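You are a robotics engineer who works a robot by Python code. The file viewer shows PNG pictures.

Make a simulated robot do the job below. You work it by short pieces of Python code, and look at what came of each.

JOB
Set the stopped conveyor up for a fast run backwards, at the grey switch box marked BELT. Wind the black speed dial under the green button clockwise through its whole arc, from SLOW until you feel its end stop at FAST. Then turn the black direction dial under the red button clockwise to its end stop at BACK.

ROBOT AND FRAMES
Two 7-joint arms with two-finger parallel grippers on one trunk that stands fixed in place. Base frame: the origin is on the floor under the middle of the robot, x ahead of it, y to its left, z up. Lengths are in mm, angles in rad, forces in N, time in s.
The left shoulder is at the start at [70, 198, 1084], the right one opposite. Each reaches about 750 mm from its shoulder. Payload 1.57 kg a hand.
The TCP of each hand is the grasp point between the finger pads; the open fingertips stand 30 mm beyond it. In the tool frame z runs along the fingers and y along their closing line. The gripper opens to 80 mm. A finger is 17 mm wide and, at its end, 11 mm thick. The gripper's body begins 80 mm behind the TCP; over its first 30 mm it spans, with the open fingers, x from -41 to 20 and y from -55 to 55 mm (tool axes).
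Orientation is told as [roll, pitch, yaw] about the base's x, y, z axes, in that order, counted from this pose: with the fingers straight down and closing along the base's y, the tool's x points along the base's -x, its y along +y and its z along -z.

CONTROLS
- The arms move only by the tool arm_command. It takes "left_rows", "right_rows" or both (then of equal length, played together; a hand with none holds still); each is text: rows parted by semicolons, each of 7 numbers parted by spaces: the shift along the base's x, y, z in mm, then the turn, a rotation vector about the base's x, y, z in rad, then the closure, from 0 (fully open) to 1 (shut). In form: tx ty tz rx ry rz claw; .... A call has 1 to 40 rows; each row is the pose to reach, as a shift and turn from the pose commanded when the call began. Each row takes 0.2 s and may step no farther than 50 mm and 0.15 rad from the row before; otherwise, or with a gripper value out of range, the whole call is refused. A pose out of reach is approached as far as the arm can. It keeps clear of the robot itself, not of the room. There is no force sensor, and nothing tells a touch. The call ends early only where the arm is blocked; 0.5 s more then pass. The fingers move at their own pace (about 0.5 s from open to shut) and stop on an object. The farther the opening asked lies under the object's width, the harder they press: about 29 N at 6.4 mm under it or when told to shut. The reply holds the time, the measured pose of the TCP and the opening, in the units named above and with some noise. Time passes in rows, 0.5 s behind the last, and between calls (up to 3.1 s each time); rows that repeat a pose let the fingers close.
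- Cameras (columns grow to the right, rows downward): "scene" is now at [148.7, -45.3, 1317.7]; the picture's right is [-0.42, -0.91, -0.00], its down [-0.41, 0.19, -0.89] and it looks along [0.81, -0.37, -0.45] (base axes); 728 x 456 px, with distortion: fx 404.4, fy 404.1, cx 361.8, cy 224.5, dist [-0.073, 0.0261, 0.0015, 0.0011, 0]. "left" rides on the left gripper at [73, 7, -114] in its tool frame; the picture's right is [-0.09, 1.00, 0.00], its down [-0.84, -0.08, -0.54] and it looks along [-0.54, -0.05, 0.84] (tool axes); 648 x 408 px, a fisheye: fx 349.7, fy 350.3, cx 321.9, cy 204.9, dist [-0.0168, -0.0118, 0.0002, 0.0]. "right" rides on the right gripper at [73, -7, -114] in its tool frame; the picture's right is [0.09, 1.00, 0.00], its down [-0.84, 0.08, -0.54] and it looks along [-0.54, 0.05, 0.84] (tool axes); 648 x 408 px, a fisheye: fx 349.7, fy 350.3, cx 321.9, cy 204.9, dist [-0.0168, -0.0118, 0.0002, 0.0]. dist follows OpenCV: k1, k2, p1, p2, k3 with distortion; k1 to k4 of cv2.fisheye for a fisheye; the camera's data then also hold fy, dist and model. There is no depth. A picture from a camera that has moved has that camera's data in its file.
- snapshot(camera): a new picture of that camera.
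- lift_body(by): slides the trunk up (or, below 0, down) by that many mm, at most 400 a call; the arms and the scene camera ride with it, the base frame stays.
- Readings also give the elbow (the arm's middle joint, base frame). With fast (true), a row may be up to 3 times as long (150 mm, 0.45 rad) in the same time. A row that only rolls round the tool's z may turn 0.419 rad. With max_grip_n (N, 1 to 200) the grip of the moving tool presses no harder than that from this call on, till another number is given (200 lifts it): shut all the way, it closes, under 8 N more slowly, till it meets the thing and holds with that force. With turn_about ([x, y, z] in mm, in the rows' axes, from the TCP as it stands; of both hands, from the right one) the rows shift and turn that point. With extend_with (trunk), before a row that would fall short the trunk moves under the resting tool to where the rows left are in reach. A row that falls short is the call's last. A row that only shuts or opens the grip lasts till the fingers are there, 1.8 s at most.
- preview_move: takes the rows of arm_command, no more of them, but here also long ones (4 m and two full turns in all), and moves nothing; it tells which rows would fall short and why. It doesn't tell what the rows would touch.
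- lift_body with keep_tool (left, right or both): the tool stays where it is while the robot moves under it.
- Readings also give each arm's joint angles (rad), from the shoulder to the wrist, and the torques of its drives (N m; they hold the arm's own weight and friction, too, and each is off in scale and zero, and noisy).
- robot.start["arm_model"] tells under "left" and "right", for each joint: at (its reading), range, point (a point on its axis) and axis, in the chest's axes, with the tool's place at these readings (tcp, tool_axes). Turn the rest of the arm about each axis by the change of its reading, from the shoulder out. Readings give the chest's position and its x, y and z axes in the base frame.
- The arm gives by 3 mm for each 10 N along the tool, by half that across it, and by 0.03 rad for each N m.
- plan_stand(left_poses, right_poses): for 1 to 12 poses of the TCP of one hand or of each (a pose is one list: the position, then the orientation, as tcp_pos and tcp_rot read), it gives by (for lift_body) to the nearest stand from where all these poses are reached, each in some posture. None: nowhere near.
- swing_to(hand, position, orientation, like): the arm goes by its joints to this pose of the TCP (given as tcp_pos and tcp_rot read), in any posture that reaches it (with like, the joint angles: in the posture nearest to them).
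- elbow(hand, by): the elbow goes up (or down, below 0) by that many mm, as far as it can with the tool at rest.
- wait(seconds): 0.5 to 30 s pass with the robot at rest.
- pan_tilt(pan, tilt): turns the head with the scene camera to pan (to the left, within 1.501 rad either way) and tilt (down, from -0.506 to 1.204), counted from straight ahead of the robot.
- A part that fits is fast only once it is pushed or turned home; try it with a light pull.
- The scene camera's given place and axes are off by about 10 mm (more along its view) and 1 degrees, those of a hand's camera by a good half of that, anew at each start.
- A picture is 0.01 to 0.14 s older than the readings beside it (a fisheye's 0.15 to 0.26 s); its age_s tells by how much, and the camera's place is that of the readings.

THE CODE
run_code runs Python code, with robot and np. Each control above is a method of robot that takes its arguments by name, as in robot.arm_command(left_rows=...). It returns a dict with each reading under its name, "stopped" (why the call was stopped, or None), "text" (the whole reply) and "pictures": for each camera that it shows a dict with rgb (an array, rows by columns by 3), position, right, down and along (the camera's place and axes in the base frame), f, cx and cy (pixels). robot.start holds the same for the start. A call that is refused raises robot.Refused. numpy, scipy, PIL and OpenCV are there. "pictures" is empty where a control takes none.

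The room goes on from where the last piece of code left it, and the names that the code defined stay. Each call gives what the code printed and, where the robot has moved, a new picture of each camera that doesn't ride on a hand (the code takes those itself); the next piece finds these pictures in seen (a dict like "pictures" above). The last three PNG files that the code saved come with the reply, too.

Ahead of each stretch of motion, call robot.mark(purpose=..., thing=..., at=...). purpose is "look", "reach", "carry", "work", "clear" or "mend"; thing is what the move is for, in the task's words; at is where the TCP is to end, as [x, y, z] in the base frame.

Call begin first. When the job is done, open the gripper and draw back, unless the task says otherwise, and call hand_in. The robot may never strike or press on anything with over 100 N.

Request:
begin()

```text
The code runs in /workdir/runs/start0.
t: 0.0
left_tcp_pos: [467.9, -10.2, 1141.9]
left_tcp_rot: [0.003, 0.002, 0.0]
left_gripper_width: 80.2
left_joint angles: [2.135, 0.04, -1.396, 1.012, 1.984, -2.011, 1.115]
left_joint torques: [10.22, 1.88, 3.08, -2.75, -0.81, -0.02, 0.01]
left_elbow: [278.5, 182.4, 1220.5]
right_tcp_pos: [359.1, -395.0, 1219.2]
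right_tcp_rot: [0.003, 0.002, 0.0]
right_gripper_width: 80.2
right_joint angles: [-0.031, 2.503, 0.358, 1.243, 2.459, -2.011, 0.082]
right_joint torques: [5.84, 5.05, 3.92, -4.17, -0.72, 0.04, 0.01]
right_elbow: [103.5, -340.8, 1287.2]
trunk travel left (down, up): [-657.0, 283.0]
chest position: [2.3, -1.2, 1083.0]
chest axes: [[1.0, -0.0002, -0.0024], [0.0002, 1.0, 0.0012], [0.0024, -0.0012, 1.0]]
head pan, tilt: [-0.429, 0.466]
at 0 s; pictures: scene
```

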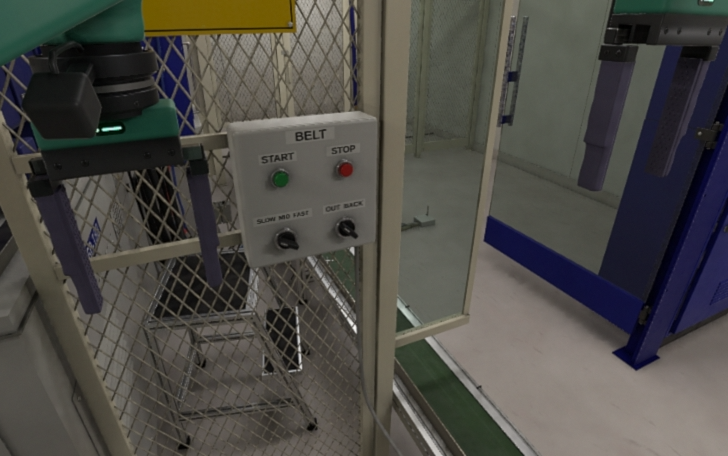

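```python
import numpy as np, cv2
from PIL import Image
s=robot.start
print(s.keys())
for k,v in s.items():
    if k not in('pictures','text'): print(k,v)
for k,p in s['pictures'].items():
    print(k,{a:b for a,b in p.items() if a!='rgb'})
im=s['pictures']['scene']['rgb']
Image.fromarray(im[100:280,215:395]).resize((1080,1080),Image.LANCZOS).save('a.png')
for c in('left','right'):
    r=robot.snapshot(camera=c)
    p=r['pictures'][c]
    print(c,{a:b for a,b in p.items() if a!='rgb'})
    Image.fromarray(p['rgb']).save(c+'.png')
```

```text
dict_keys(['stopped', 'text', 't', 'left_tcp_pos', 'left_tcp_rot', 'left_gripper_width', 'left_joint angles', 'left_joint torques', 'left_elbow', 'right_tcp_pos', 'right_tcp_rot', 'right_gripper_width', 'right_joint angles', 'right_joint torques', 'right_elbow', 'trunk travel left (down, up)', 'chest position', 'chest axes', 'head pan, tilt', 'pictures', 'arm_model'])
stopped None
t 0.0
left_tcp_pos [467.9, -10.2, 1141.9]
left_tcp_rot [0.003, 0.002, 0.0]
left_gripper_width 80.2
left_joint angles [2.135, 0.04, -1.396, 1.012, 1.984, -2.011, 1.115]
left_joint torques [10.22, 1.88, 3.08, -2.75, -0.81, -0.02, 0.01]
left_elbow [278.5, 182.4, 1220.5]
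right_tcp_pos [359.1, -395.0, 1219.2]
right_tcp_rot [0.003, 0.002, 0.0]
right_gripper_width 80.2
right_joint angles [-0.031, 2.503, 0.358, 1.243, 2.459, -2.011, 0.082]
right_joint torques [5.84, 5.05, 3.92, -4.17, -0.72, 0.04, 0.01]
right_elbow [103.5, -340.8, 1287.2]
trunk travel left (down, up) [-657.0, 283.0]
chest position [2.3, -1.2, 1083.0]
chest axes [[1.0, -0.0002, -0.0024], [0.0002, 1.0, 0.0012], [0.0024, -0.0012, 1.0]]
head pan, tilt [-0.429, 0.466]
arm_model {'left': {'at': [2.13524, 0.04067, -1.39679, 1.01159, 1.98357, -2.00992, 1.11492], 'range': [[-1.15192, 2.96706], [-0.40143, 2.56563], [-2.56563, 2.56563], [0.03491, 2.51327], [-2.86234, 2.86234], [-2.00713, 2.00713], [-3.00197, 3.00197]], 'point': [[67.4, 134.9, 0.3], [67.4, 199.7, 0.2], [130.6, 202.8, 40.4], [276.4, 182.7, 138.9], [333.3, 124.0, 188.1], [461.9, -8.1, 271.2], [462.1, -8.2, 216.2]], 'axis': [[0.0, -1.0, 0.0012], [-0.537, 0.001, 0.8436], [-0.8429, -0.0413, -0.5365], [0.5348, -0.1741, -0.8269], [-0.3969, 0.8121, -0.4277], [-0.8979, -0.4403, -0.0028], [-0.0037, 0.0013, 1.0]], 'slides': [False, False, False, False, False, False, False], 'tcp': [462.7, -8.4, 61.2], 'tool_axes': [[-1.0, 0.0, -0.0037], [0.0, 1.0, -0.0013], [0.0037, -0.0013, -1.0]]}, 'right': {'at': [-0.03194, 2.50298, 0.35727, 1.24267, 2.45987, -2.01114, 0.08116], 'range': [[-1.15192, 2.96706], [-0.40143, 2.56563], [-2.56563, 2.56563], [0.03491, 2.51327], [-2.86234, 2.86234], [-2.00713, 2.00713], [-3.00197, 3.00197]], 'point': [[67.4, -132.2, 0.6], [67.4, -197.0, 0.7], [69.2, -241.6, 60.9], [99.6, -337.9, 206.4], [173.9, -349.3, 265.1], [353.1, -392.1, 348.5], [353.3, -392.2, 293.5]], 'axis': [[0.0, -1.0, 0.0012], [-0.9996, 0.0, 0.0296], [0.0238, -0.5952, 0.8032], [-0.333, 0.7529, 0.5677], [0.9, 0.0743, 0.4295], [0.0814, -0.9967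, 0.0017], [0.0037, -0.0014, -1.0]], 'slides': [False, False, False, False, False, False, False], 'tcp': [353.9, -392.4, 138.5], 'tool_axes': [[-1.0, -0.0003, -0.0037], [-0.0003, 1.0, -0.0014], [0.0037, -0.0014, -1.0]]}}
scene {'position': array([ 148.7,  -45.3, 1317.7]), 'right': array([-4.158e-01, -9.095e-01, -1.000e-04]), 'down': array([-0.4109,  0.188 , -0.8921]), 'along': array([ 0.8113, -0.3709, -0.4519]), 'f': 404.4, 'cx': 361.8, 'cy': 224.5, 'fy': 404.1, 'dist': array([-0.073 ,  0.0261,  0.0015,  0.0011,  0.    ]), 'model': 'radial', 'age_s': 0.114}
right {'position': array([ 287.4, -401.4, 1333.6]), 'right': array([-0.0916,  0.9958,  0.001 ]), 'down': array([0.8366, 0.0764, 0.5424]), 'along': array([ 0.5401,  0.0505, -0.8402]), 'f': 349.7, 'cx': 321.9, 'cy': 204.9, 'fy': 350.3, 'dist': array([-0.0168, -0.0118,  0.0002,  0.    ]), 'model': 'fisheye', 'age_s': 0.204}
left {'position': array([ 394.3,   -4.5, 1256. ]), 'right': array([9.090e-02, 9.958e-01, 8.000e-04]), 'down': array([ 0.8371, -0.0768,  0.5416]), 'along': array([ 0.5394, -0.0486, -0.8407]), 'f': 349.7, 'cx': 321.9, 'cy': 204.9, 'fy': 350.3, 'dist': array([-0.0168, -0.0118,  0.0002,  0.    ]), 'model': 'fisheye', 'age_s': 0.208}
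left {'position': array([ 394.3,   -4.5, 1256. ]), 'right': array([9.090e-02, 9.958e-01, 8.000e-04]), 'down': array([ 0.8371, -0.0768,  0.5416]), 'along': array([ 0.5394, -0.0486, -0.8407]), 'f': 349.7, 'cx': 321.9, 'cy': 204.9, 'fy': 350.3, 'dist': array([-0.0168, -0.0118,  0.0002,  0.    ]), 'model': 'fisheye', 'age_s': 0.208}
right {'position': array([ 287.4, -401.4, 1333.6]), 'right': array([-0.0916,  0.9958,  0.001 ]), 'down': array([0.8366, 0.0764, 0.5424]), 'along': array([ 0.5401,  0.0505, -0.8402]), 'f': 349.7, 'cx': 321.9, 'cy': 204.9, 'fy': 350.3, 'dist': array([-0.0168, -0.0118,  0.0002,  0.    ]), 'model': 'fisheye', 'age_s': 0.204}
at 0 s; pictures: a.png, left.png, right.png
```

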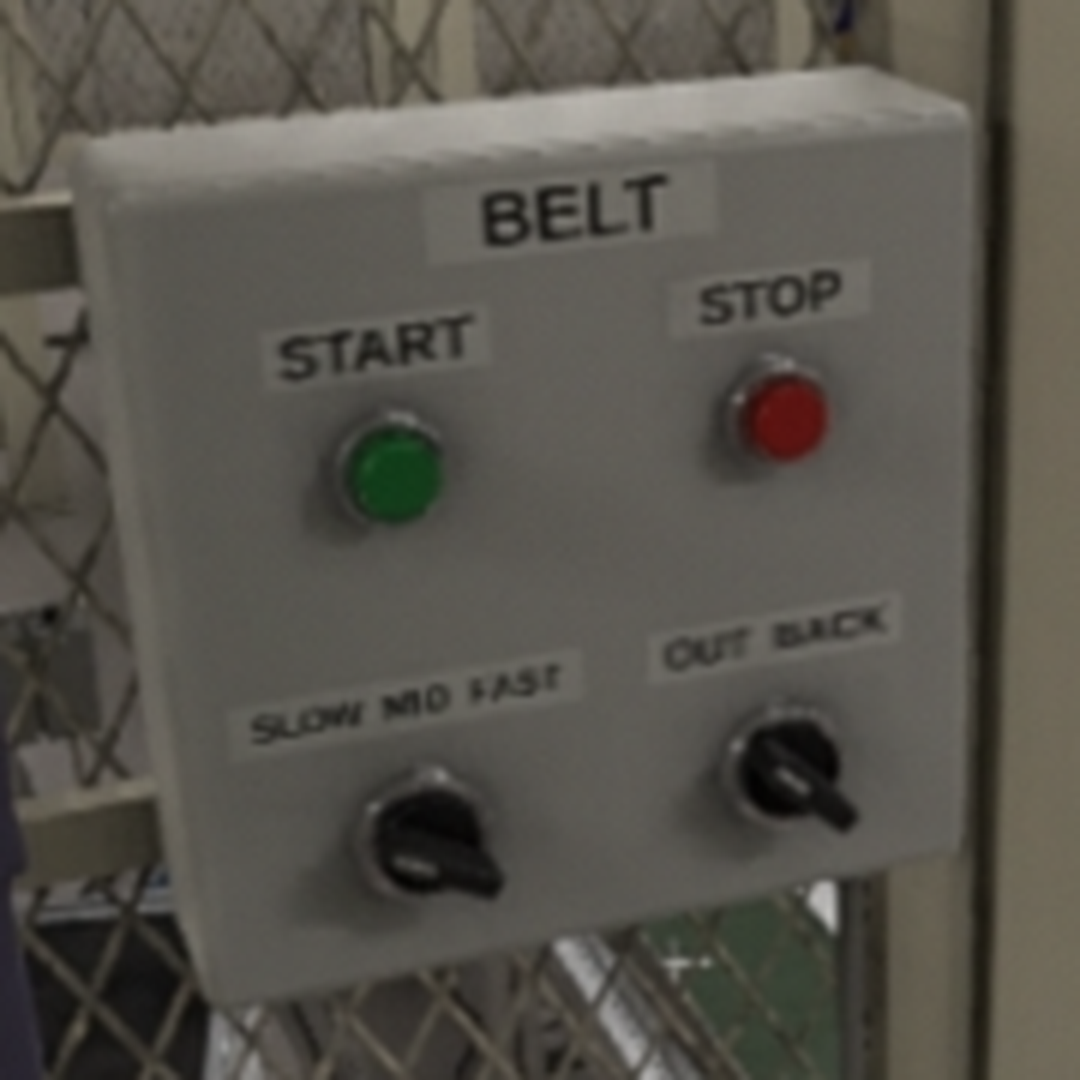

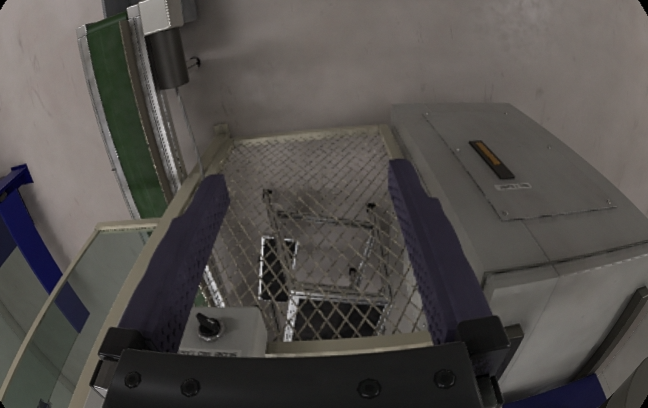

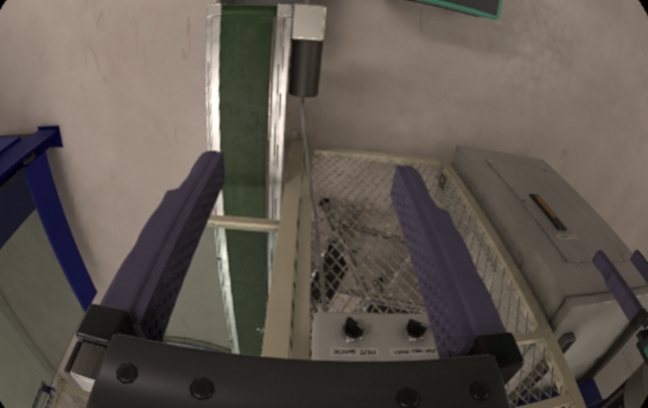

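```python
P0={c:robot.snapshot(camera=c)['pictures'][c] for c in('scene','left','right')}
def crop(p,x0,y0,x1,y1,s,name,gamma=0.7):
    im=p['rgb'][y0:y1,x0:x1]
    im=(255*(im/255.)**gamma).astype(np.uint8)
    im=cv2.resize(im,None,fx=s,fy=s,interpolation=cv2.INTER_CUBIC)
    Image.fromarray(im).save(name)
crop(P0['left'],170,290,280,370,10,'l.png')
crop(P0['right'],305,295,455,375,8,'r.png')
crop(P0['scene'],260,195,380,275,10,'s.png')
```

```text
at 0 s; pictures: l.png, r.png, s.png
```

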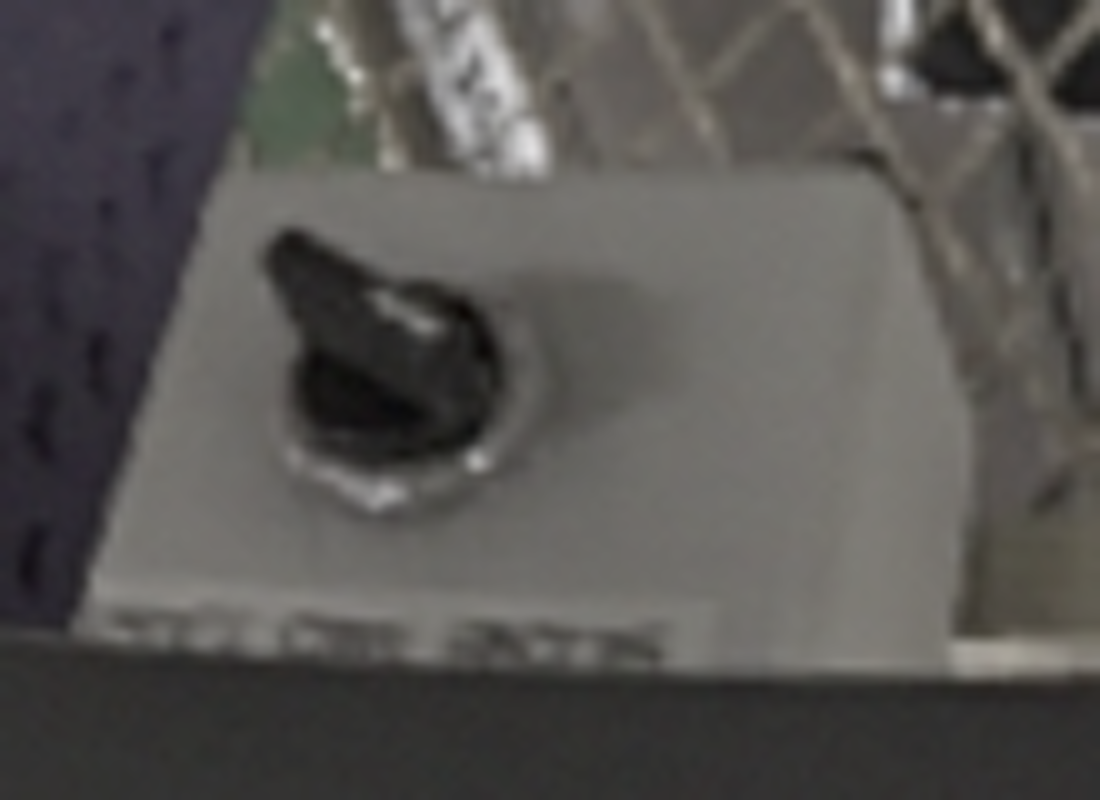

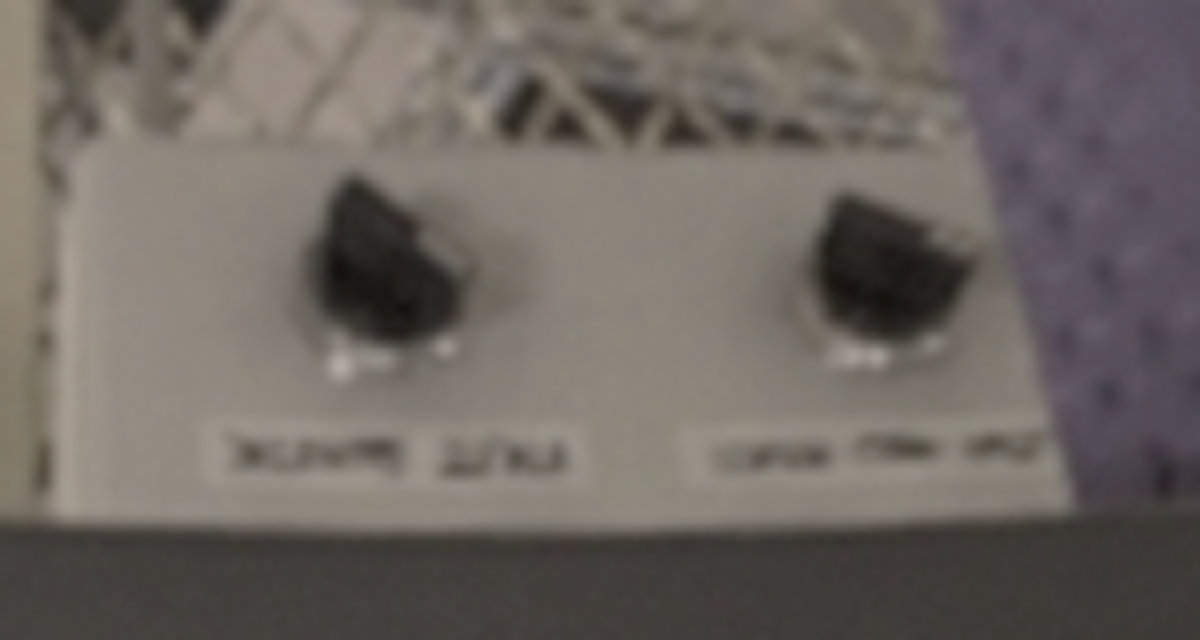

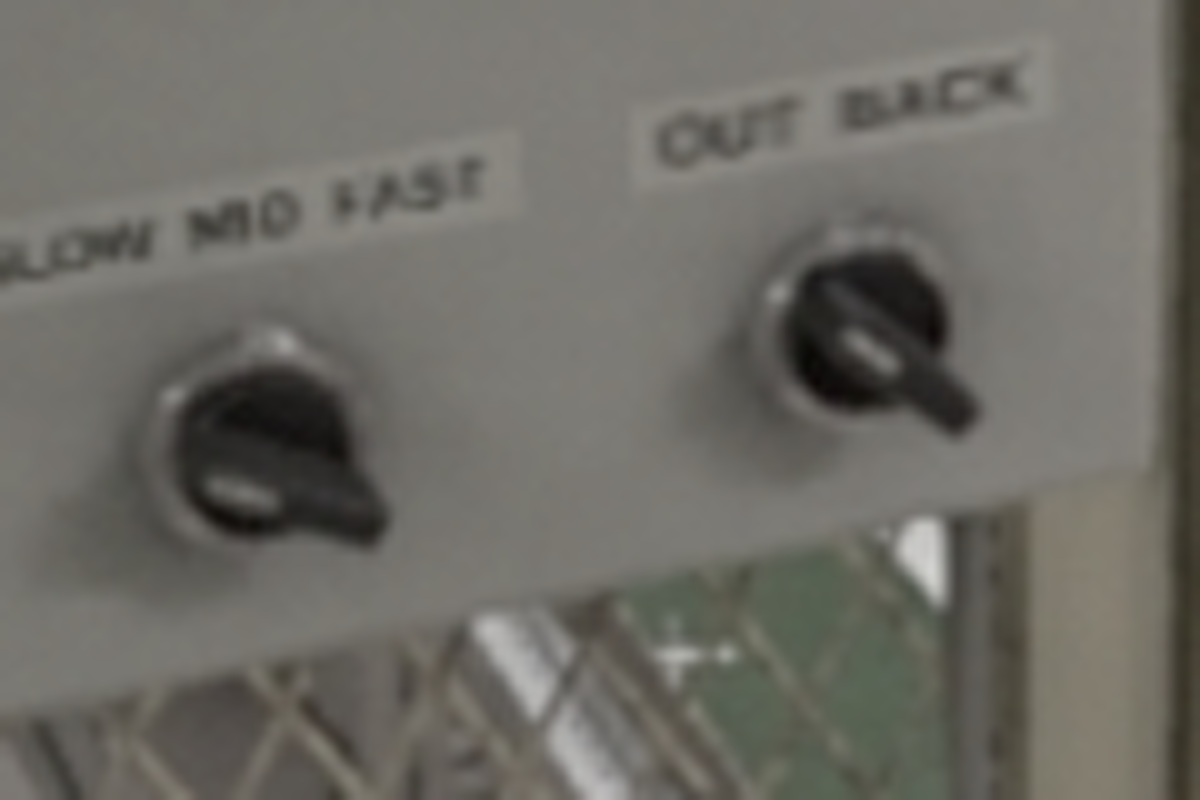

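```python
def ray(p,u,v):
    K=np.array([[p['f'],0,p['cx']],[0,p['fy'],p['cy']],[0,0,1.]])
    pt=np.array([[[u,v]]],float)
    if p['model']=='fisheye':
        x,y=cv2.fisheye.undistortPoints(pt,K,np.array(p['dist'],float))[0,0]
    else:
        x,y=cv2.undistortPoints(pt,K,np.array(p['dist'],float))[0,0]
    d=x*np.array(p['right'])+y*np.array(p['down'])+np.array(p['along'])
    return np.array(p['position'],float),d/np.linalg.norm(d)
def proj(p,X):
    X=np.atleast_2d(X).astype(float)
    R=np.array([p['right'],p['down'],p['along']])
    c=(X-np.array(p['position']))@R.T
    K=np.array([[p['f'],0,p['cx']],[0,p['fy'],p['cy']],[0,0,1.]])
    if p['model']=='fisheye':
        r=np.hypot(c[:,0],c[:,1]); th=np.arctan2(r,c[:,2]); k=p['dist']
        td=th*(1+k[0]*th**2+k[1]*th**4+k[2]*th**6+k[3]*th**8)
        return np.c_[p['cx']+p['f']*td*c[:,0]/r,p['cy']+p['fy']*td*c[:,1]/r]
    return cv2.projectPoints(c.reshape(-1,1,3),np.zeros(3),np.zeros(3),K,np.array(p['dist'],float))[0].reshape(-1,2)
def tri(rs):
    A=np.zeros((3,3));b=np.zeros(3)
    for o,d in rs:
        M=np.eye(3)-np.outer(d,d);A+=M;b+=M@o
    X=np.linalg.solve(A,b)
    return X,[round(float(np.linalg.norm(np.cross(X-o,d))),1) for o,d in rs]
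def px(X,Y,x0,y0,s): return x0+(X+.5)/s-.5,y0+(Y+.5)/s-.5
S=lambda X,Y:ray(P0['scene'],*px(X,Y,260,195,10))
SA=lambda X,Y:ray(P0['scene'],*px(X,Y,215,100,6))
L=lambda X,Y:ray(P0['left'],*px(X,Y,170,290,10))
R_=lambda X,Y:ray(P0['right'],*px(X,Y,305,295,8))
np.set_printoptions(precision=3,suppress=True)
F={'sp mark':[S(242,493),L(405,308),R_(948,238)],
'sp tail':[S(372,527),L(283,248),R_(845,200)],
'sp ring':[S(255,440),L(410,395),R_(880,295)],
'dir mark':[S(868,350),R_(440,250)],
'dir tail':[S(960,415),R_(352,183)],
'dir ring':[S(858,320),R_(385,295)],
'BL':[SA(220,1003),L(875,175)],
'BR':[S(1150,462),R_(90,140)],
'lab sp SLOW corner':[SA(228,712),L(715,672)],
'lab sp lowR':[S(522,210),R_(682,428)],
'lab sp lowL':[SA(235,762),L(715,603)],
'lab dir lowL':[S(638,192),R_(583,428)],
'lab dir lowR':[S(1052,112),R_(205,425)],
}
for k,v in F.items(): 
    print(k,*tri(v))
    if len(v)==3: print('   LR',*tri(v[1:]),'SL',*tri(v[:2]),'SR',*tri(v[::2]))
```

```text
sp mark [ 745.412 -180.942  976.317] [8.5, 5.9, 3.1]
   LR [ 741.652 -185.514  977.541] [0.5, 0.5] SL [ 703.334 -164.665 1005.33 ] [2.4, 2.4] SR [ 760.392 -176.726  967.271] [3.1, 3.1]
sp tail [ 746.03  -202.687  964.767] [8.0, 5.6, 2.9]
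   LR [ 742.405 -206.9    966.365] [0.3, 0.3] SL [ 709.057 -186.571  991.13 ] [2.6, 2.6] SR [ 760.448 -199.181  955.463] [2.7, 2.7]
sp ring [ 769.582 -189.144  973.009] [8.3, 5.9, 2.9]
   LR [ 765.634 -193.541  974.512] [0.7, 0.7] SL [ 725.082 -172.182 1002.14 ] [2.3, 2.3] SR [ 785.246 -185.149  963.923] [2.6, 2.6]
dir mark [ 757.528 -293.489  972.552] [2.0, 2.0]
dir tail [ 756.847 -311.516  955.306] [2.0, 2.0]
dir ring [ 781.95  -301.204  966.231] [1.5, 1.5]
BL [ 722.214 -113.713  966.713] [4.3, 4.3]
BR [ 788.32  -366.132  918.454] [0.1, 0.1]
lab sp SLOW corner [ 713.323 -122.191 1052.128] [0.1, 0.1]
lab sp lowR [ 784.87  -237.493 1000.211] [2.1, 2.1]
lab sp lowL [ 716.605 -123.851 1038.366] [2.3, 2.3]
lab dir lowL [ 784.872 -259.587  999.792] [1.7, 1.7]
lab dir lowR [ 782.061 -341.493 1002.358] [1.0, 1.0]
at 0 s; pictures: none, as the robot has not moved
```

```python
def avg(c,n=8):
    ps=[robot.snapshot(camera=c)['pictures'][c] for _ in range(n)]
    p=dict(ps[-1])
    p['rgb']=np.mean([q['rgb'].astype(float) for q in ps],0)
    for k in('position','right','down','along'): p[k]=np.mean([q[k] for q in ps],0)
    return p
P0={c:avg(c) for c in('scene','left','right')}
for c in P0: crop(P0[c],0,0,800,500,2,c+'.png')
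def yaw(r1,r2):
    n=np.cross(r1[1],r2[1]); d=np.cross(n,[0,0,1.]); d/=np.linalg.norm(d)
    if d[1]<0:d=-d
    return np.degrees(np.arctan2(-d[0],d[1]))
print('scene bottom',yaw(SA(230,1003),SA(950,858)),'top',yaw(SA(115,205),SA(965,120)),'buttons',yaw(SA(396,478),SA(785,418)),'rings',yaw(S(255,440),S(858,320)))
print('right bottom',yaw(R_(110,137),R_(950,147)),'left bottom',yaw(L(240,168),L(860,172)))
print('floor rail left',yaw(ray(P0['left'],234,140),ray(P0['left'],380,126)),'right',yaw(ray(P0['right'],315,151),ray(P0['right'],440,162)))
```

```text
scene bottom -2.4382365830915766 top -1.4068329447787957 buttons 0.4899280617054613 rings -0.7199709630372274
right bottom 1.368033807547839 left bottom -0.8488262792167452
floor rail left 0.2661500877770123 right 0.7876404297819056
at 0 s; pictures: scene.png, left.png, right.png
```

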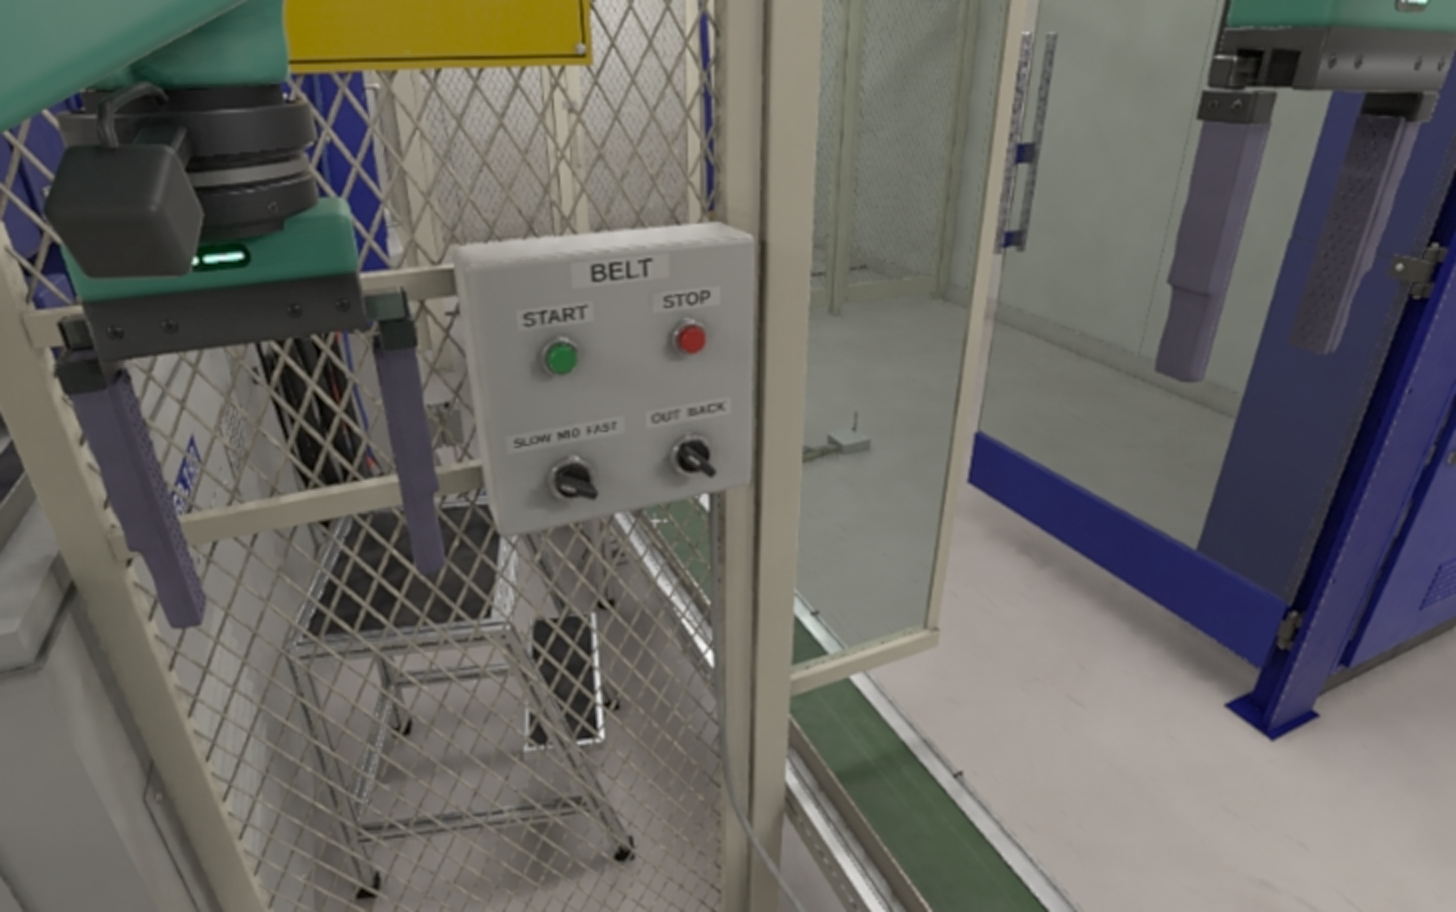

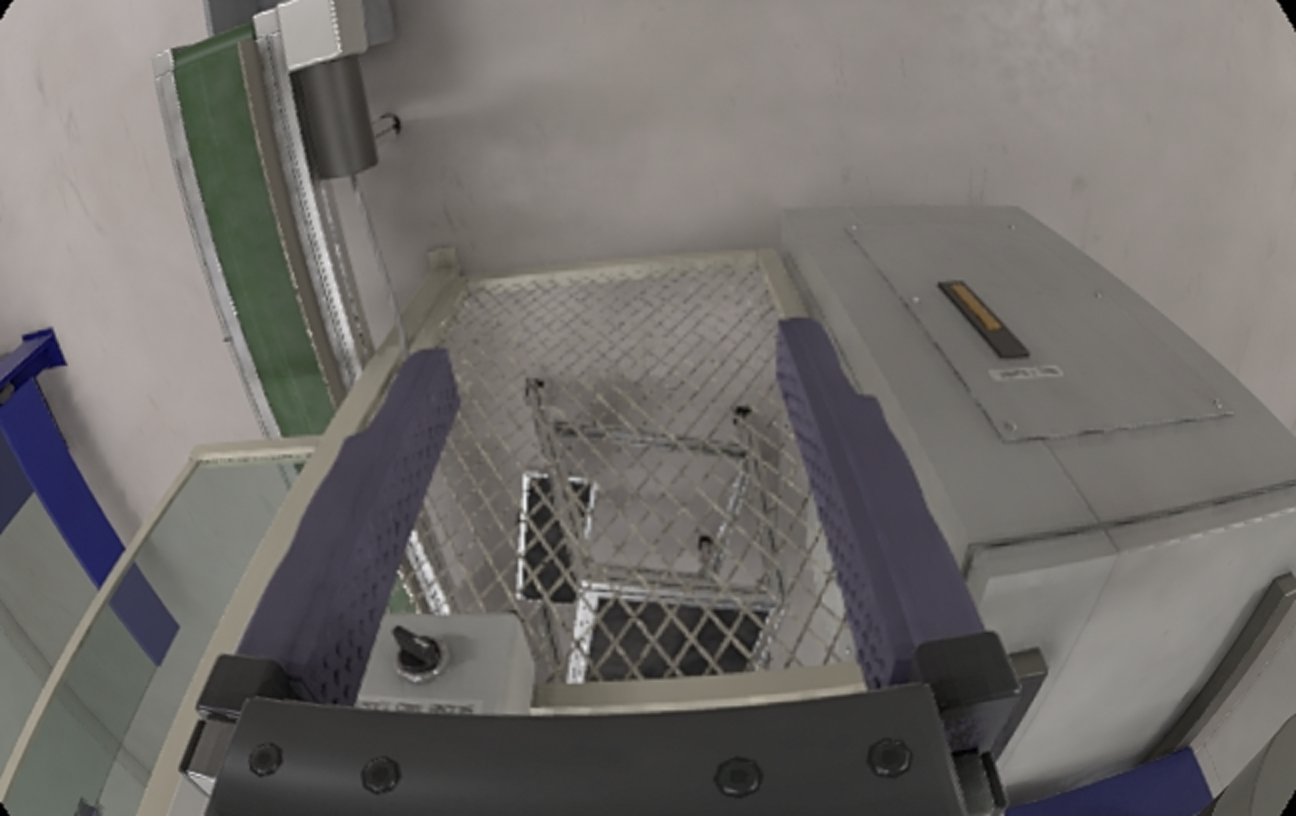

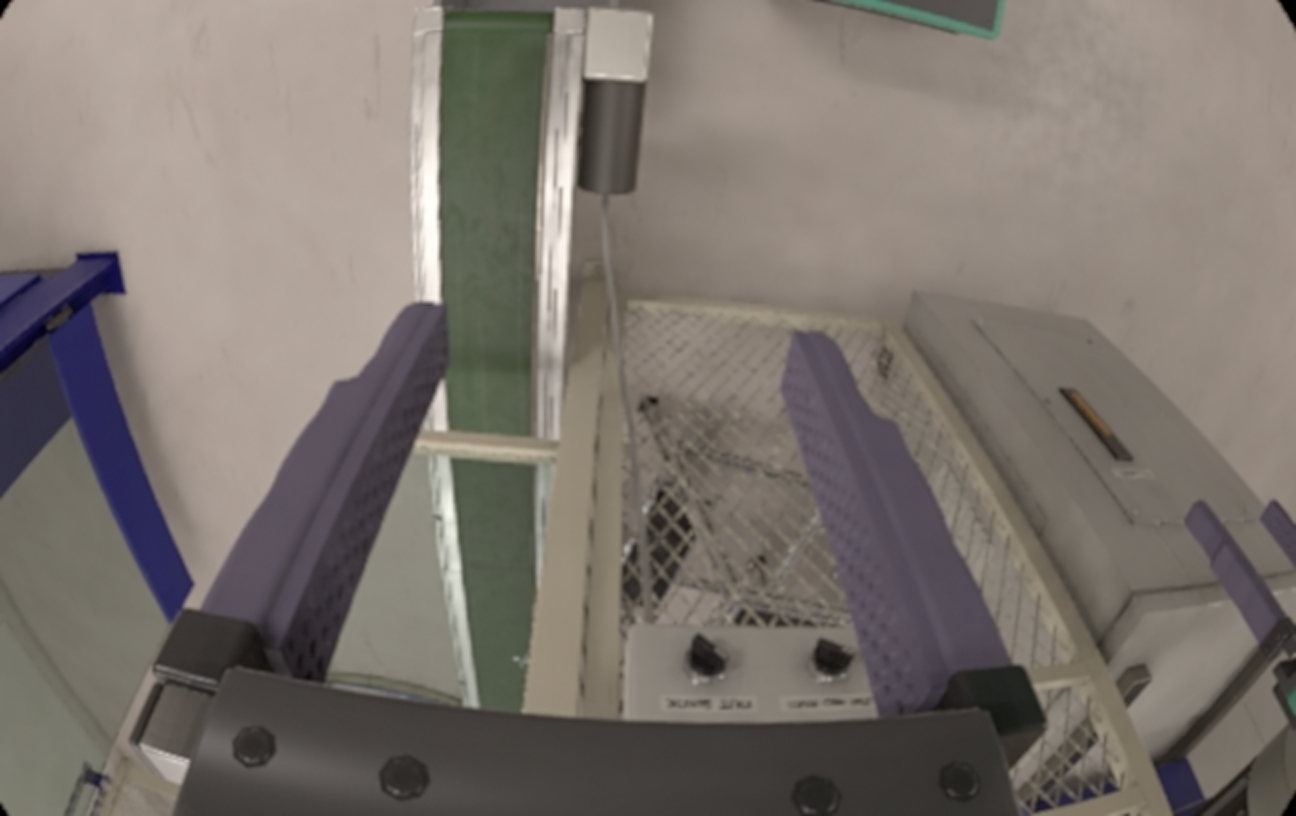

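```python
from scipy.spatial.transform import Rotation as Rot
R0=np.diag([-1.,1,-1])
def Rof(rpy): return Rot.from_euler('xyz',rpy).as_matrix()@R0
def rpy(R): return Rot.from_matrix(R@R0.T).as_euler('xyz')
def Rd(deg): return Rot.from_rotvec([np.radians(deg),0,0]).as_matrix()@Rot.from_rotvec([0,-np.pi/2,0]).as_matrix()@R0
cmd={'p':np.array([359.1,-395.0,1219.2]),'R':Rof([0.003,0.002,0]),'g':0.}
def rows(poses,c=None):
    c=c or cmd
    return '; '.join(' '.join('%.4f'%x for x in [*(p-c['p']),*Rot.from_matrix(R@c['R'].T).as_rotvec(),g]) for p,R,g in poses)
def seg(a,p,R,g,n,smooth=True):
    p0,Ra,g0=a; rv=Rot.from_matrix(R@Ra.T).as_rotvec(); out=[]
    for i in range(1,n+1):
        t=i/n; s=(1-np.cos(np.pi*t))/2 if smooth else t
        out.append((p0+(np.array(p,float)-p0)*s,Rot.from_rotvec(rv*s).as_matrix()@Ra,g0+(g-g0)*s))
    return out
cur=lambda:(cmd['p'],cmd['R'],cmd['g'])
A=seg(cur(),[610,-186,976],Rd(-62),0.5,20)
r=robot.preview_move(right_rows=rows(A)); print(r['text'])
B=A+seg(A[-1],[725,-186,976],Rd(-62),0.5,3)
B+=seg(B[-1],[725,-186,976],Rd(70),0.5,8)
B+=seg(B[-1],[680,-295,976],Rd(-45),0.5,4)
B+=seg(B[-1],[725,-295,976],Rd(-45),0.5,1)
B+=seg(B[-1],[725,-295,976],Rd(55),0.5,4)
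r=robot.preview_move(right_rows=rows(B)); print(r)
```

```text
every row is in reach
{'stopped': None, 'text': 'right hand would fall short: row 22, 23, 24, 25, 26, 27, 28, 29, 30, 31, 32, 33, 36, 37, 38, 39, 40 (row 22: joint 1, 2 at its end (1 is at the shoulder); short by 19.0 mm and 0.0 rad; another posture of the arm reaches the last pose; with extend_with the robot looks for a place from which the rows are in reach)', 'right hand would fall short': 'row 22, 23, 24, 25, 26, 27, 28, 29, 30, 31, 32, 33, 36, 37, 38, 39, 40 (row 22: joint 1, 2 at its end (1 is at the shoulder); short by 19.0 mm and 0.0 rad; another posture of the arm reaches the last pose; with extend_with the robot looks for a place from which the rows are in reach)', 'pictures': {}}
at 0 s; pictures: scene
```

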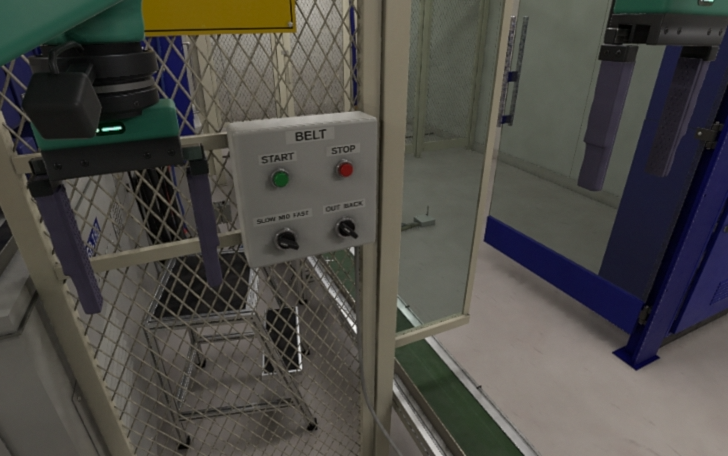

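```python
from scipy.optimize import least_squares
M=s['arm_model']['right']
chest_p=np.array(s['chest position']); chest_R=np.array(s['chest axes']).T
def fk(q,M=M,full=False):
    R=np.eye(3); t=np.zeros(3); pts=[]
    for i in range(7):
        a=np.array(M['axis'][i]); a=a/np.linalg.norm(a); p=np.array(M['point'][i])
        pts.append(R@p+t)
        Ri=Rot.from_rotvec(a*(q[i]-M['at'][i])).as_matrix()
        t=t+R@(p-Ri@p); R=R@Ri
    P=chest_R@(R@np.array(M['tcp'])+t)+chest_p
    RR=chest_R@R@np.array(M['tool_axes']).T
    if full: return P,RR,np.array([chest_R@x+chest_p for x in pts])
    return P,RR
q0=np.array(s['right_joint angles']); print(fk(q0,full=True))
lo,hi=np.array(M['range']).T
def ik(p,R,qi,w=0.0):
    def f(q):
        P,RR=fk(q); return np.r_[(P-p)/100,Rot.from_matrix(RR@R.T).as_rotvec(),w*(q-qi)]
    r=least_squares(f,np.clip(qi,lo+1e-3,hi-1e-3),bounds=(lo,hi)); return r.x,np.linalg.norm(r.fun[:6])
rng=np.random.default_rng(0); sols=[]
for i in range(60):
    q,e=ik(np.array([718,-186,976.]),Rd(0),rng.uniform(lo,hi))
    if e<1e-3: sols.append(q)
sols.sort(key=lambda q:fk(q,full=True)[2][3][2])
for q in sols: print(q,fk(q,full=True)[2][3].round(0))
```

```text
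(array([ 356.395, -393.792, 1220.563]), array([[-1.   ,  0.   ,  0.003],
       [ 0.   ,  1.   , -0.001],
       [-0.003, -0.001, -1.   ]]), array([[  69.675, -133.414, 1083.28 ],
       [  69.662, -198.214, 1083.302],
       [  71.541, -242.886, 1143.447],
       [ 102.128, -339.348, 1288.801],
       [ 176.509, -350.769, 1347.394],
       [ 355.819, -393.559, 1430.564],
       [ 355.961, -393.641, 1375.564]]))
[ 0.587  0.013  0.125  1.311 -2.812  0.349  2.772] [ 231. -205.  891.]
[ 0.594  0.043 -0.249  1.264 -0.558 -0.347  0.707] [ 232. -202.  891.]
[ 0.59   0.061  0.075  1.322 -2.862  0.356  2.888] [ 231. -216.  892.]
[ 0.59   0.061  0.075  1.322 -2.862  0.356  2.888] [ 231. -216.  892.]
[ 0.593 -0.127  0.268  1.282 -2.672  0.341  2.441] [ 231. -174.  892.]
[ 0.595 -0.161 -0.039  1.302 -0.37  -0.345  0.238] [ 231. -157.  895.]
[ 0.613 -0.236  0.385  1.263 -2.579  0.348  2.195] [ 232. -150.  897.]
[ 0.617 -0.279  0.088  1.329 -0.247 -0.361 -0.048] [ 232. -132.  903.]
[ 0.65  -0.349  0.517  1.25  -2.505  0.368  1.957] [ 234. -126.  907.]
[ 0.684  0.35  -0.606  1.239 -0.699 -0.422  1.297] [ 239. -269.  912.]
[ 0.672 -0.396  0.579  1.246 -2.482  0.38   1.862] [ 235. -116.  913.]
[ 0.673 -0.399  0.583  1.245 -2.48   0.381  1.856] [ 235. -115.  913.]
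[ 0.705  0.386 -0.658  1.238 -0.704 -0.435  1.36 ] [ 240. -277.  916.]
[ 0.708  0.391 -0.665  1.238 -0.704 -0.437  1.369] [ 241. -278.  917.]
[ 0.745  0.445 -0.751  1.237 -0.706 -0.459  1.463] [ 243. -289.  925.]
[ 0.763  0.467 -0.788  1.238 -0.706 -0.469  1.502] [ 244. -293.  929.]
[ 0.8    0.507 -0.863  1.238 -0.702 -0.488  1.574] [ 246. -301.  937.]
[ 1.061  0.668 -1.315  1.248 -0.646 -0.591  1.918] [ 259. -332.  986.]
[ 1.067  0.67  -1.325  1.248 -0.645 -0.593  1.924] [ 259. -332.  987.]
[ 1.074  0.672 -1.336  1.248 -0.643 -0.595  1.932] [ 259. -333.  988.]
[ 1.396  0.711 -1.829  1.265 -0.553 -0.685  2.223] [ 272. -341. 1040.]
[ 1.417  0.709 -1.86   1.266 -0.546 -0.69   2.241] [ 273. -341. 1044.]
[ 2.005 -0.401  2.534  1.401  0.069 -0.822 -2.476] [ 294. -115. 1162.]
[ 2.006 -0.4    2.536  1.401  0.068 -0.822 -2.478] [ 294. -116. 1162.]
at 0 s; pictures: none, as the robot has not moved
```

```python
qa=np.array([0.7,0.38,-0.65,1.24,-0.7,-0.43,1.36]); qb=np.array([0.8,0.5,-0.86,1.24,-0.70+np.pi,0.49,1.57-np.pi])
for name,qs in(('a',qa),('b',qb)):
    for p,d in(([718,-186,976],-62),([718,-186,976],65),([718,-295,976],-45),([718,-295,976],50)):
        q,e=ik(np.array(p,float),Rd(d),qs,1e-3); print(name,p,d,q,round(e,4))
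    for X in(600,):
        qs2=qs.copy(); qs2[6]+= 1.08*(1 if ik(np.array([718,-186,976.]),Rd(-62),qs,1e-3)[0][6]>qs[6] else -1)
        q,e=ik(np.array([X,-186,976.]),Rd(-62),qs2,1e-3); print('goal',q,e)
        for t in np.linspace(0,1,11):
            P,RR,pts=fk(q0+(q-q0)*t,full=True)
            a=np.array([359.1,-395,1219.2]); b=np.array([X,-186,976.]); u=np.clip((P-a)@(b-a)/((b-a)@(b-a)),0,1)
            print(round(t,1),P.round(0),RR[:,2].round(2),'elbow',pts[3].round(0),'dev',np.linalg.norm(P-a-u*(b-a)).round(0))
```

```text
a [718, -186, 976] -62 [ 0.885  0.58  -1.023  1.241 -0.688 -0.527  0.628] 0.0
a [718, -186, 976] 65 [ 0.592  0.021 -0.225  1.268 -0.54  -0.345  1.792] 0.0
a [718, -295, 976] -45 [ 0.782  0.715 -0.774  1.138 -0.886 -0.215  1.081] 0.0
a [718, -295, 976] 50 [ 0.618  0.427 -0.364  1.252 -0.273 -0.247  1.687] 0.0
goal [ 0.322  0.645 -0.608  1.886 -0.642 -0.7    0.217] 1.0715454677766817e-06
0.0 [ 356. -394. 1221.] [ 0. -0. -1.] elbow [ 102. -339. 1289.] dev 3.0
0.1 [ 362. -487. 1178.] [ 0.06 -0.12 -0.99] elbow [  96. -377. 1258.] dev 101.0
0.2 [ 365. -564. 1126.] [ 0.07 -0.26 -0.96] elbow [  92. -407. 1221.] dev 193.0
0.3 [ 373. -620. 1071.] [ 0.08 -0.4  -0.91] elbow [  90. -430. 1178.] dev 270.0
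0.4 [ 393. -650. 1016.] [ 0.13 -0.52 -0.85] elbow [  92. -444. 1132.] dev 328.0
0.5 [ 429. -650.  966.] [ 0.23 -0.6  -0.76] elbow [  97. -448. 1085.] dev 361.0
0.6 [ 478. -616.  925.] [ 0.39 -0.63 -0.67] elbow [ 106. -443. 1038.] dev 362.0
0.7 [ 532. -546.  901.] [ 0.59 -0.59 -0.56] elbow [ 117. -428.  993.] dev 326.0
0.8 [ 580. -444.  899.] [ 0.79 -0.45 -0.42] elbow [ 129. -405.  953.] dev 251.0
0.9 [ 606. -319.  924.] [ 0.94 -0.24 -0.23] elbow [ 143. -374.  919.] dev 139.0
1.0 [ 600. -186.  976.] [ 1. -0.  0.] elbow [ 158. -336.  892.] dev 0.0
b [718, -186, 976] -62 [ 1.134  0.703 -1.126  1.434  2.862  0.645 -2.766] 0.0371
b [718, -186, 976] 65 [ 1.133  0.703 -1.125  1.434  2.862  0.645 -0.55 ] 0.0371
b [718, -295, 976] -45 [ 1.511  0.917 -1.658  1.38   2.862  0.484 -2.054] 0.0
b [718, -295, 976] 50 [ 1.511  0.917 -1.657  1.38   2.862  0.484 -0.397] 0.0
goal [ 0.88   1.032 -1.003  2.064  2.862  0.919 -2.766] 0.03979907235828376
0.0 [ 356. -394. 1221.] [ 0. -0. -1.] elbow [ 102. -339. 1289.] dev 3.0
0.1 [ 394. -418. 1181.] [ 0.24  0.17 -0.96] elbow [  86. -371. 1266.] dev 47.0
0.2 [ 435. -432. 1146.] [ 0.45  0.31 -0.84] elbow [  74. -398. 1236.] dev 86.0
0.3 [ 475. -436. 1115.] [ 0.64  0.4  -0.66] elbow [  69. -419. 1203.] dev 116.0
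0.4 [ 514. -429. 1089.] [ 0.78  0.44 -0.45] elbow [  70. -435. 1167.] dev 135.0
0.5 [ 549. -413. 1067.] [ 0.87  0.42 -0.24] elbow [  77. -445. 1131.] dev 144.0
0.6 [ 579. -387. 1046.] [ 0.93  0.36 -0.07] elbow [  91. -448. 1096.] dev 142.0
0.7 [ 602. -350. 1026.] [0.96 0.26 0.05] elbow [ 111. -445. 1064.] dev 127.0
0.8 [ 614. -303. 1008.] [0.98 0.15 0.1 ] elbow [ 136. -436. 1036.] dev 98.0
0.9 [ 614. -247.  991.] [0.99 0.06 0.09] elbow [ 164. -421. 1015.] dev 55.0
1.0 [ 600. -186.  975.] [ 1.   -0.    0.04] elbow [ 193. -401. 1000.] dev 1.0
at 0 s; pictures: none, as the robot has not moved
```

```python
def bez(a,via,p,R,g,n,rot_pow=1.0):
    p0,Ra,g0=a; rv=Rot.from_matrix(R@Ra.T).as_rotvec(); out=[]
    for i in range(1,n+1):
        t=i/n; u=(1-np.cos(np.pi*t))/2
        P=(1-u)**2*p0+2*u*(1-u)*np.array(via,float)+u*u*np.array(p,float)
        out.append((P,Rot.from_rotvec(rv*u**rot_pow).as_matrix()@Ra,g0+(g-g0)*u))
    return out
def job(A,off=0):
    B=A+seg(A[-1],[725,-186,976],Rd(-62+off),0.5,2)
    B+=seg(B[-1],[725,-186,976],Rd(70+off),0.5,3)
    B+=seg(B[-1],[680,-295,976],Rd(-45+off),0.5,3)
    B+=seg(B[-1],[725,-295,976],Rd(-45+off),0.5,1)
    B+=seg(B[-1],[725,-295,976],Rd(55+off),0.5,3)
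    return B
for via in([480,-290,1100],[360,-400,976],[400,-500,1000],[350,-600,950],[500,-500,1100],[300,-450,900]):
    for rp in(0.6,1,2):
        A=bez(cur(),via,[600,-186,976],Rd(-62),0.5,24,rp)
        r=robot.preview_move(right_rows=rows(job(A))); print(via,rp,r['text'][:230])
```

```text
[480, -290, 1100] 0.6 right hand would fall short: row 26, 27, 28, 29, 30, 31, 33, 34, 35, 36 (row 26: joint 1, 2 at its end (1 is at the shoulder); short by 48.0 mm and 0.0 rad; another posture of the arm reaches the last pose; with extend_with the ro
[480, -290, 1100] 1 right hand would fall short: row 26, 27, 28, 29, 30, 31, 33, 34, 35, 36 (row 26: joint 1, 2 at its end (1 is at the shoulder); short by 48.0 mm and 0.0 rad; another posture of the arm reaches the last pose; with extend_with the ro
[480, -290, 1100] 2 right hand would fall short: row 26, 27, 28, 29, 30, 31, 33, 34, 35, 36 (row 26: joint 1, 2 at its end (1 is at the shoulder); short by 48.0 mm and 0.0 rad; another posture of the arm reaches the last pose; with extend_with the ro
[360, -400, 976] 0.6 right hand would fall short: row 9, 10, 11, 12, 13, 14, 15, 16, 17, 18, 19, 20, 21, 22, 23, 24, 25, 26 (row 9: joint 4 at its end (1 is at the shoulder); short by 9.0 mm and 0.035 rad; another posture of the arm reaches the last p
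[360, -400, 976] 1 right hand would fall short: row 12, 13, 14, 15, 16, 17, 18, 19, 20, 21, 22, 23, 24, 25 (row 12: joint 1, 4 at its end (1 is at the shoulder); short by 27.0 mm and 0.122 rad; another posture of the arm reaches the last pose; with 
[360, -400, 976] 2 right hand would fall short: row 26, 27, 28, 29, 30, 31, 33, 34, 35, 36 (row 26: joint 1, 2 at its end (1 is at the shoulder); short by 48.0 mm and 0.0 rad; another posture of the arm reaches the last pose; with extend_with the ro
[400, -500, 1000] 0.6 right hand would fall short: row 12, 13, 14, 15, 16, 17, 18, 19, 20, 21, 22, 23 (row 12: joint 4 at its end (1 is at the shoulder); short by 21.0 mm and 0.087 rad; another posture of the arm reaches the last pose; with extend_with
[400, -500, 1000] 1 every row is in reach
[400, -500, 1000] 2 right hand would fall short: row 26, 27, 28, 29, 30, 31, 33, 34, 35, 36 (row 26: joint 1, 2 at its end (1 is at the shoulder); short by 48.0 mm and 0.0 rad; another posture of the arm reaches the last pose; with extend_with the ro
[350, -600, 950] 0.6 every row is in reach
[350, -600, 950] 1 every row is in reach
[350, -600, 950] 2 every row is in reach
[500, -500, 1100] 0.6 every row is in reach
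[500, -500, 1100] 1 right hand would fall short: row 26, 27, 28, 29, 30, 31, 33, 34, 35, 36 (row 26: joint 1, 2 at its end (1 is at the shoulder); short by 48.0 mm and 0.0 rad; another posture of the arm reaches the last pose; with extend_with the ro
[500, -500, 1100] 2 right hand would fall short: row 26, 27, 28, 29, 30, 31, 33, 34, 35, 36 (row 26: joint 1, 2 at its end (1 is at the shoulder); short by 48.0 mm and 0.0 rad; another posture of the arm reaches the last pose; with extend_with the ro
[300, -450, 900] 0.6 right hand would fall short: row 9, 10, 11, 12, 13, 14, 15, 16, 17, 18, 19, 20, 21, 22, 23, 24, 25, 26 (row 9: joint 2, 4 at its end (1 is at the shoulder); short by 24.0 mm and 0.105 rad; another posture of the arm reaches the la
[300, -450, 900] 1 right hand would fall short: row 11, 12, 13, 14, 15, 16, 17, 18, 19, 20, 21, 22, 23, 24, 25, 26 (row 11: joint 2, 4 at its end (1 is at the shoulder); short by 26.0 mm and 0.122 rad; another posture of the arm reaches the last pos
[300, -450, 900] 2 right hand would fall short: row 14, 15, 16, 17, 18, 19, 20, 21, 22, 23, 24 (row 14: joint 4 at its end (1 is at the shoulder); short by 18.0 mm and 0.087 rad; another posture of the arm reaches the last pose; with extend_with the
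at 0 s; pictures: scene
```

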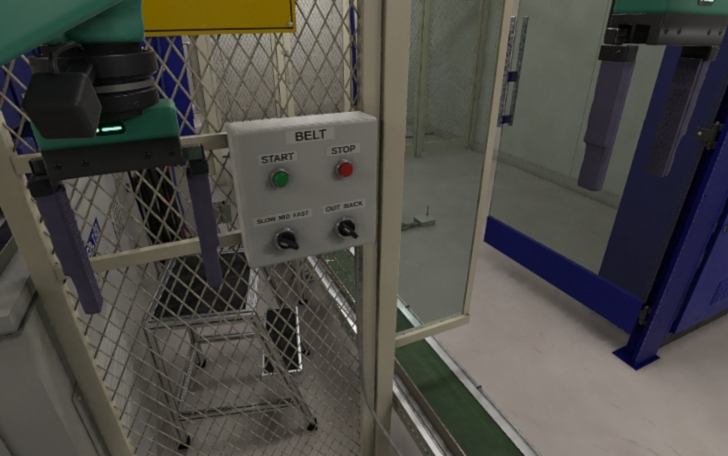

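```python
def track(poses,q):
    out=[]; prev=(*fk(q),0)
    for p,R,g in poses:
        for pp,RR,_ in seg(prev,p,R,0,3,False):
            q,e=ik(pp,RR,q,0.02)
        prev=(p,R,0); out.append((q,e))
    return out
for via in([450,-520,1020],[450,-560,1020],[480,-520,1050],[420,-540,1000],[500,-560,1050]):
    for rp in(0.7,0.85,1):
        A=bez(cur(),via,[600,-186,976],Rd(-62),0.5,24,rp)
        r=robot.preview_move(right_rows=rows(job(A))); print(via,rp,r['text'][:60])
A=bez(cur(),[450,-540,1020],[600,-186,976],Rd(-62),0.5,24,0.85)
for (q,e),a in zip(track(job(A),q0),job(A)): print(a[0].round(0),q.round(2),round(e,3),fk(q,full=True)[2][3].round(0))
```

```text
[450, -520, 1020] 0.7 every row is in reach
[450, -520, 1020] 0.85 every row is in reach
[450, -520, 1020] 1 every row is in reach
[450, -560, 1020] 0.7 every row is in reach
[450, -560, 1020] 0.85 every row is in reach
[450, -560, 1020] 1 every row is in reach
[480, -520, 1050] 0.7 every row is in reach
[480, -520, 1050] 0.85 every row is in reach
[480, -520, 1050] 1 every row is in reach
[420, -540, 1000] 0.7 every row is in reach
[420, -540, 1000] 0.85 every row is in reach
[420, -540, 1000] 1 every row is in reach
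[500, -560, 1050] 0.7 every row is in reach
[500, -560, 1050] 0.85 every row is in reach
[500, -560, 1050] 1 every row is in reach
[ 360. -396. 1217.] [-0.03  2.5   0.36  1.25  2.45 -1.99  0.07] 0.0 [ 103. -341. 1288.]
[ 362. -400. 1212.] [ 0.    2.47  0.34  1.31  2.42 -1.95  0.06] 0.0 [  96. -346. 1285.]
[ 366. -405. 1204.] [ 0.05  2.44  0.32  1.38  2.38 -1.88  0.05] 0.0 [  87. -353. 1281.]
[ 372. -412. 1193.] [ 0.11  2.4   0.28  1.48  2.32 -1.8   0.04] 0.0 [  76. -362. 1274.]
[ 379. -420. 1180.] [ 0.18  2.35  0.24  1.59  2.25 -1.71  0.03] 0.0 [  65. -372. 1265.]
[ 387. -427. 1164.] [ 0.26  2.29  0.17  1.71  2.17 -1.61  0.03] 0.0 [  53. -383. 1253.]
[ 397. -433. 1147.] [ 0.35  2.24  0.08  1.83  2.07 -1.5   0.02] 0.0 [  42. -393. 1239.]
[ 408. -436. 1129.] [ 0.45  2.19 -0.04  1.95  1.96 -1.37  0.03] 0.0 [  32. -402. 1225.]
[ 421. -437. 1111.] [ 0.54  2.17 -0.18  2.06  1.84 -1.23  0.04] 0.0 [  22. -407. 1214.]
[ 435. -434. 1093.] [ 0.61  2.17 -0.32  2.17  1.69 -1.06  0.08] 0.0 [  15. -410. 1208.]
[ 449. -427. 1075.] [ 0.64  2.17 -0.45  2.27  1.5  -0.89  0.16] 0.0 [  11. -411. 1204.]
[ 465. -415. 1059.] [ 0.64  2.15 -0.57  2.34  1.22 -0.76  0.3 ] 0.0 [  14. -416. 1196.]
[ 481. -399. 1044.] [ 0.66  2.06 -0.7   2.37  0.88 -0.71  0.45] 0.0 [  24. -427. 1177.]
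[ 497. -380. 1030.] [ 0.67  1.95 -0.81  2.37  0.56 -0.72  0.58] 0.0 [  39. -438. 1153.]
[ 513. -357. 1018.] [ 0.66  1.82 -0.88  2.34  0.29 -0.75  0.67] 0.0 [  59. -446. 1126.]
[ 529. -332. 1008.] [ 0.63  1.68 -0.91  2.3   0.07 -0.79  0.71] 0.0 [  81. -449. 1097.]
[ 544. -305.  999.] [ 0.61  1.52 -0.93  2.24 -0.1  -0.83  0.7 ] 0.0 [ 103. -447. 1065.]
[ 557. -279.  992.] [ 0.61  1.38 -0.96  2.17 -0.25 -0.86  0.67] 0.0 [ 123. -439. 1034.]
[ 570. -254.  987.] [ 0.62  1.25 -0.99  2.1  -0.36 -0.86  0.65] 0.0 [ 141. -428. 1009.]
[ 580. -231.  983.] [ 0.63  1.14 -1.01  2.04 -0.46 -0.86  0.63] 0.0 [ 156. -415.  991.]
[ 589. -212.  980.] [ 0.65  1.06 -1.04  1.98 -0.53 -0.85  0.62] 0.0 [ 168. -404.  977.]
[ 595. -198.  978.] [ 0.66  1.   -1.05  1.93 -0.59 -0.85  0.62] 0.0 [ 176. -395.  969.]
[ 599. -189.  976.] [ 0.67  0.96 -1.06  1.9  -0.62 -0.84  0.62] 0.0 [ 181. -389.  964.]
[ 600. -186.  976.] [ 0.67  0.95 -1.06  1.89 -0.63 -0.84  0.62] 0.0 [ 183. -387.  962.]
[ 662. -186.  976.] [ 0.8   0.77 -1.07  1.58 -0.62 -0.7   0.62] 0.0 [ 219. -355.  956.]
[ 725. -186.  976.] [ 0.93  0.58 -1.07  1.19 -0.7  -0.52  0.68] 0.0 [ 256. -314.  961.]
[ 725. -186.  976.] [ 0.82  0.48 -0.85  1.19 -0.72 -0.46  1.08] 0.0 [ 251. -295.  938.]
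[ 725. -186.  976.] [ 0.65  0.17 -0.4   1.2  -0.67 -0.35  1.66] 0.0 [ 240. -231.  901.]
[ 725. -186.  976.] [ 0.62  0.01 -0.21  1.22 -0.55 -0.32  1.88] 0.0 [ 237. -194.  896.]
[ 714. -213.  976.] [ 0.6   0.26 -0.39  1.29 -0.55 -0.36  1.68] 0.0 [ 228. -252.  896.]
[ 691. -268.  976.] [ 0.63  0.7  -0.69  1.38 -0.65 -0.36  1.26] 0.0 [ 207. -346.  933.]
[ 680. -295.  976.] [ 0.67  0.88 -0.8   1.39 -0.76 -0.34  1.05] 0.0 [ 194. -377.  958.]
[ 725. -295.  976.] [ 0.79  0.66 -0.73  1.09 -0.91 -0.18  1.05] 0.0 [ 231. -338.  951.]
[ 725. -295.  976.] [ 0.73  0.59 -0.61  1.11 -0.76 -0.18  1.21] 0.0 [ 231. -325.  937.]
[ 725. -295.  976.] [ 0.66  0.46 -0.43  1.17 -0.41 -0.21  1.54] 0.0 [ 231. -299.  919.]
[ 725. -295.  976.] [ 0.64  0.39 -0.35  1.21 -0.24 -0.24  1.7 ] 0.0 [ 231. -285.  912.]
at 0 s; pictures: scene
```

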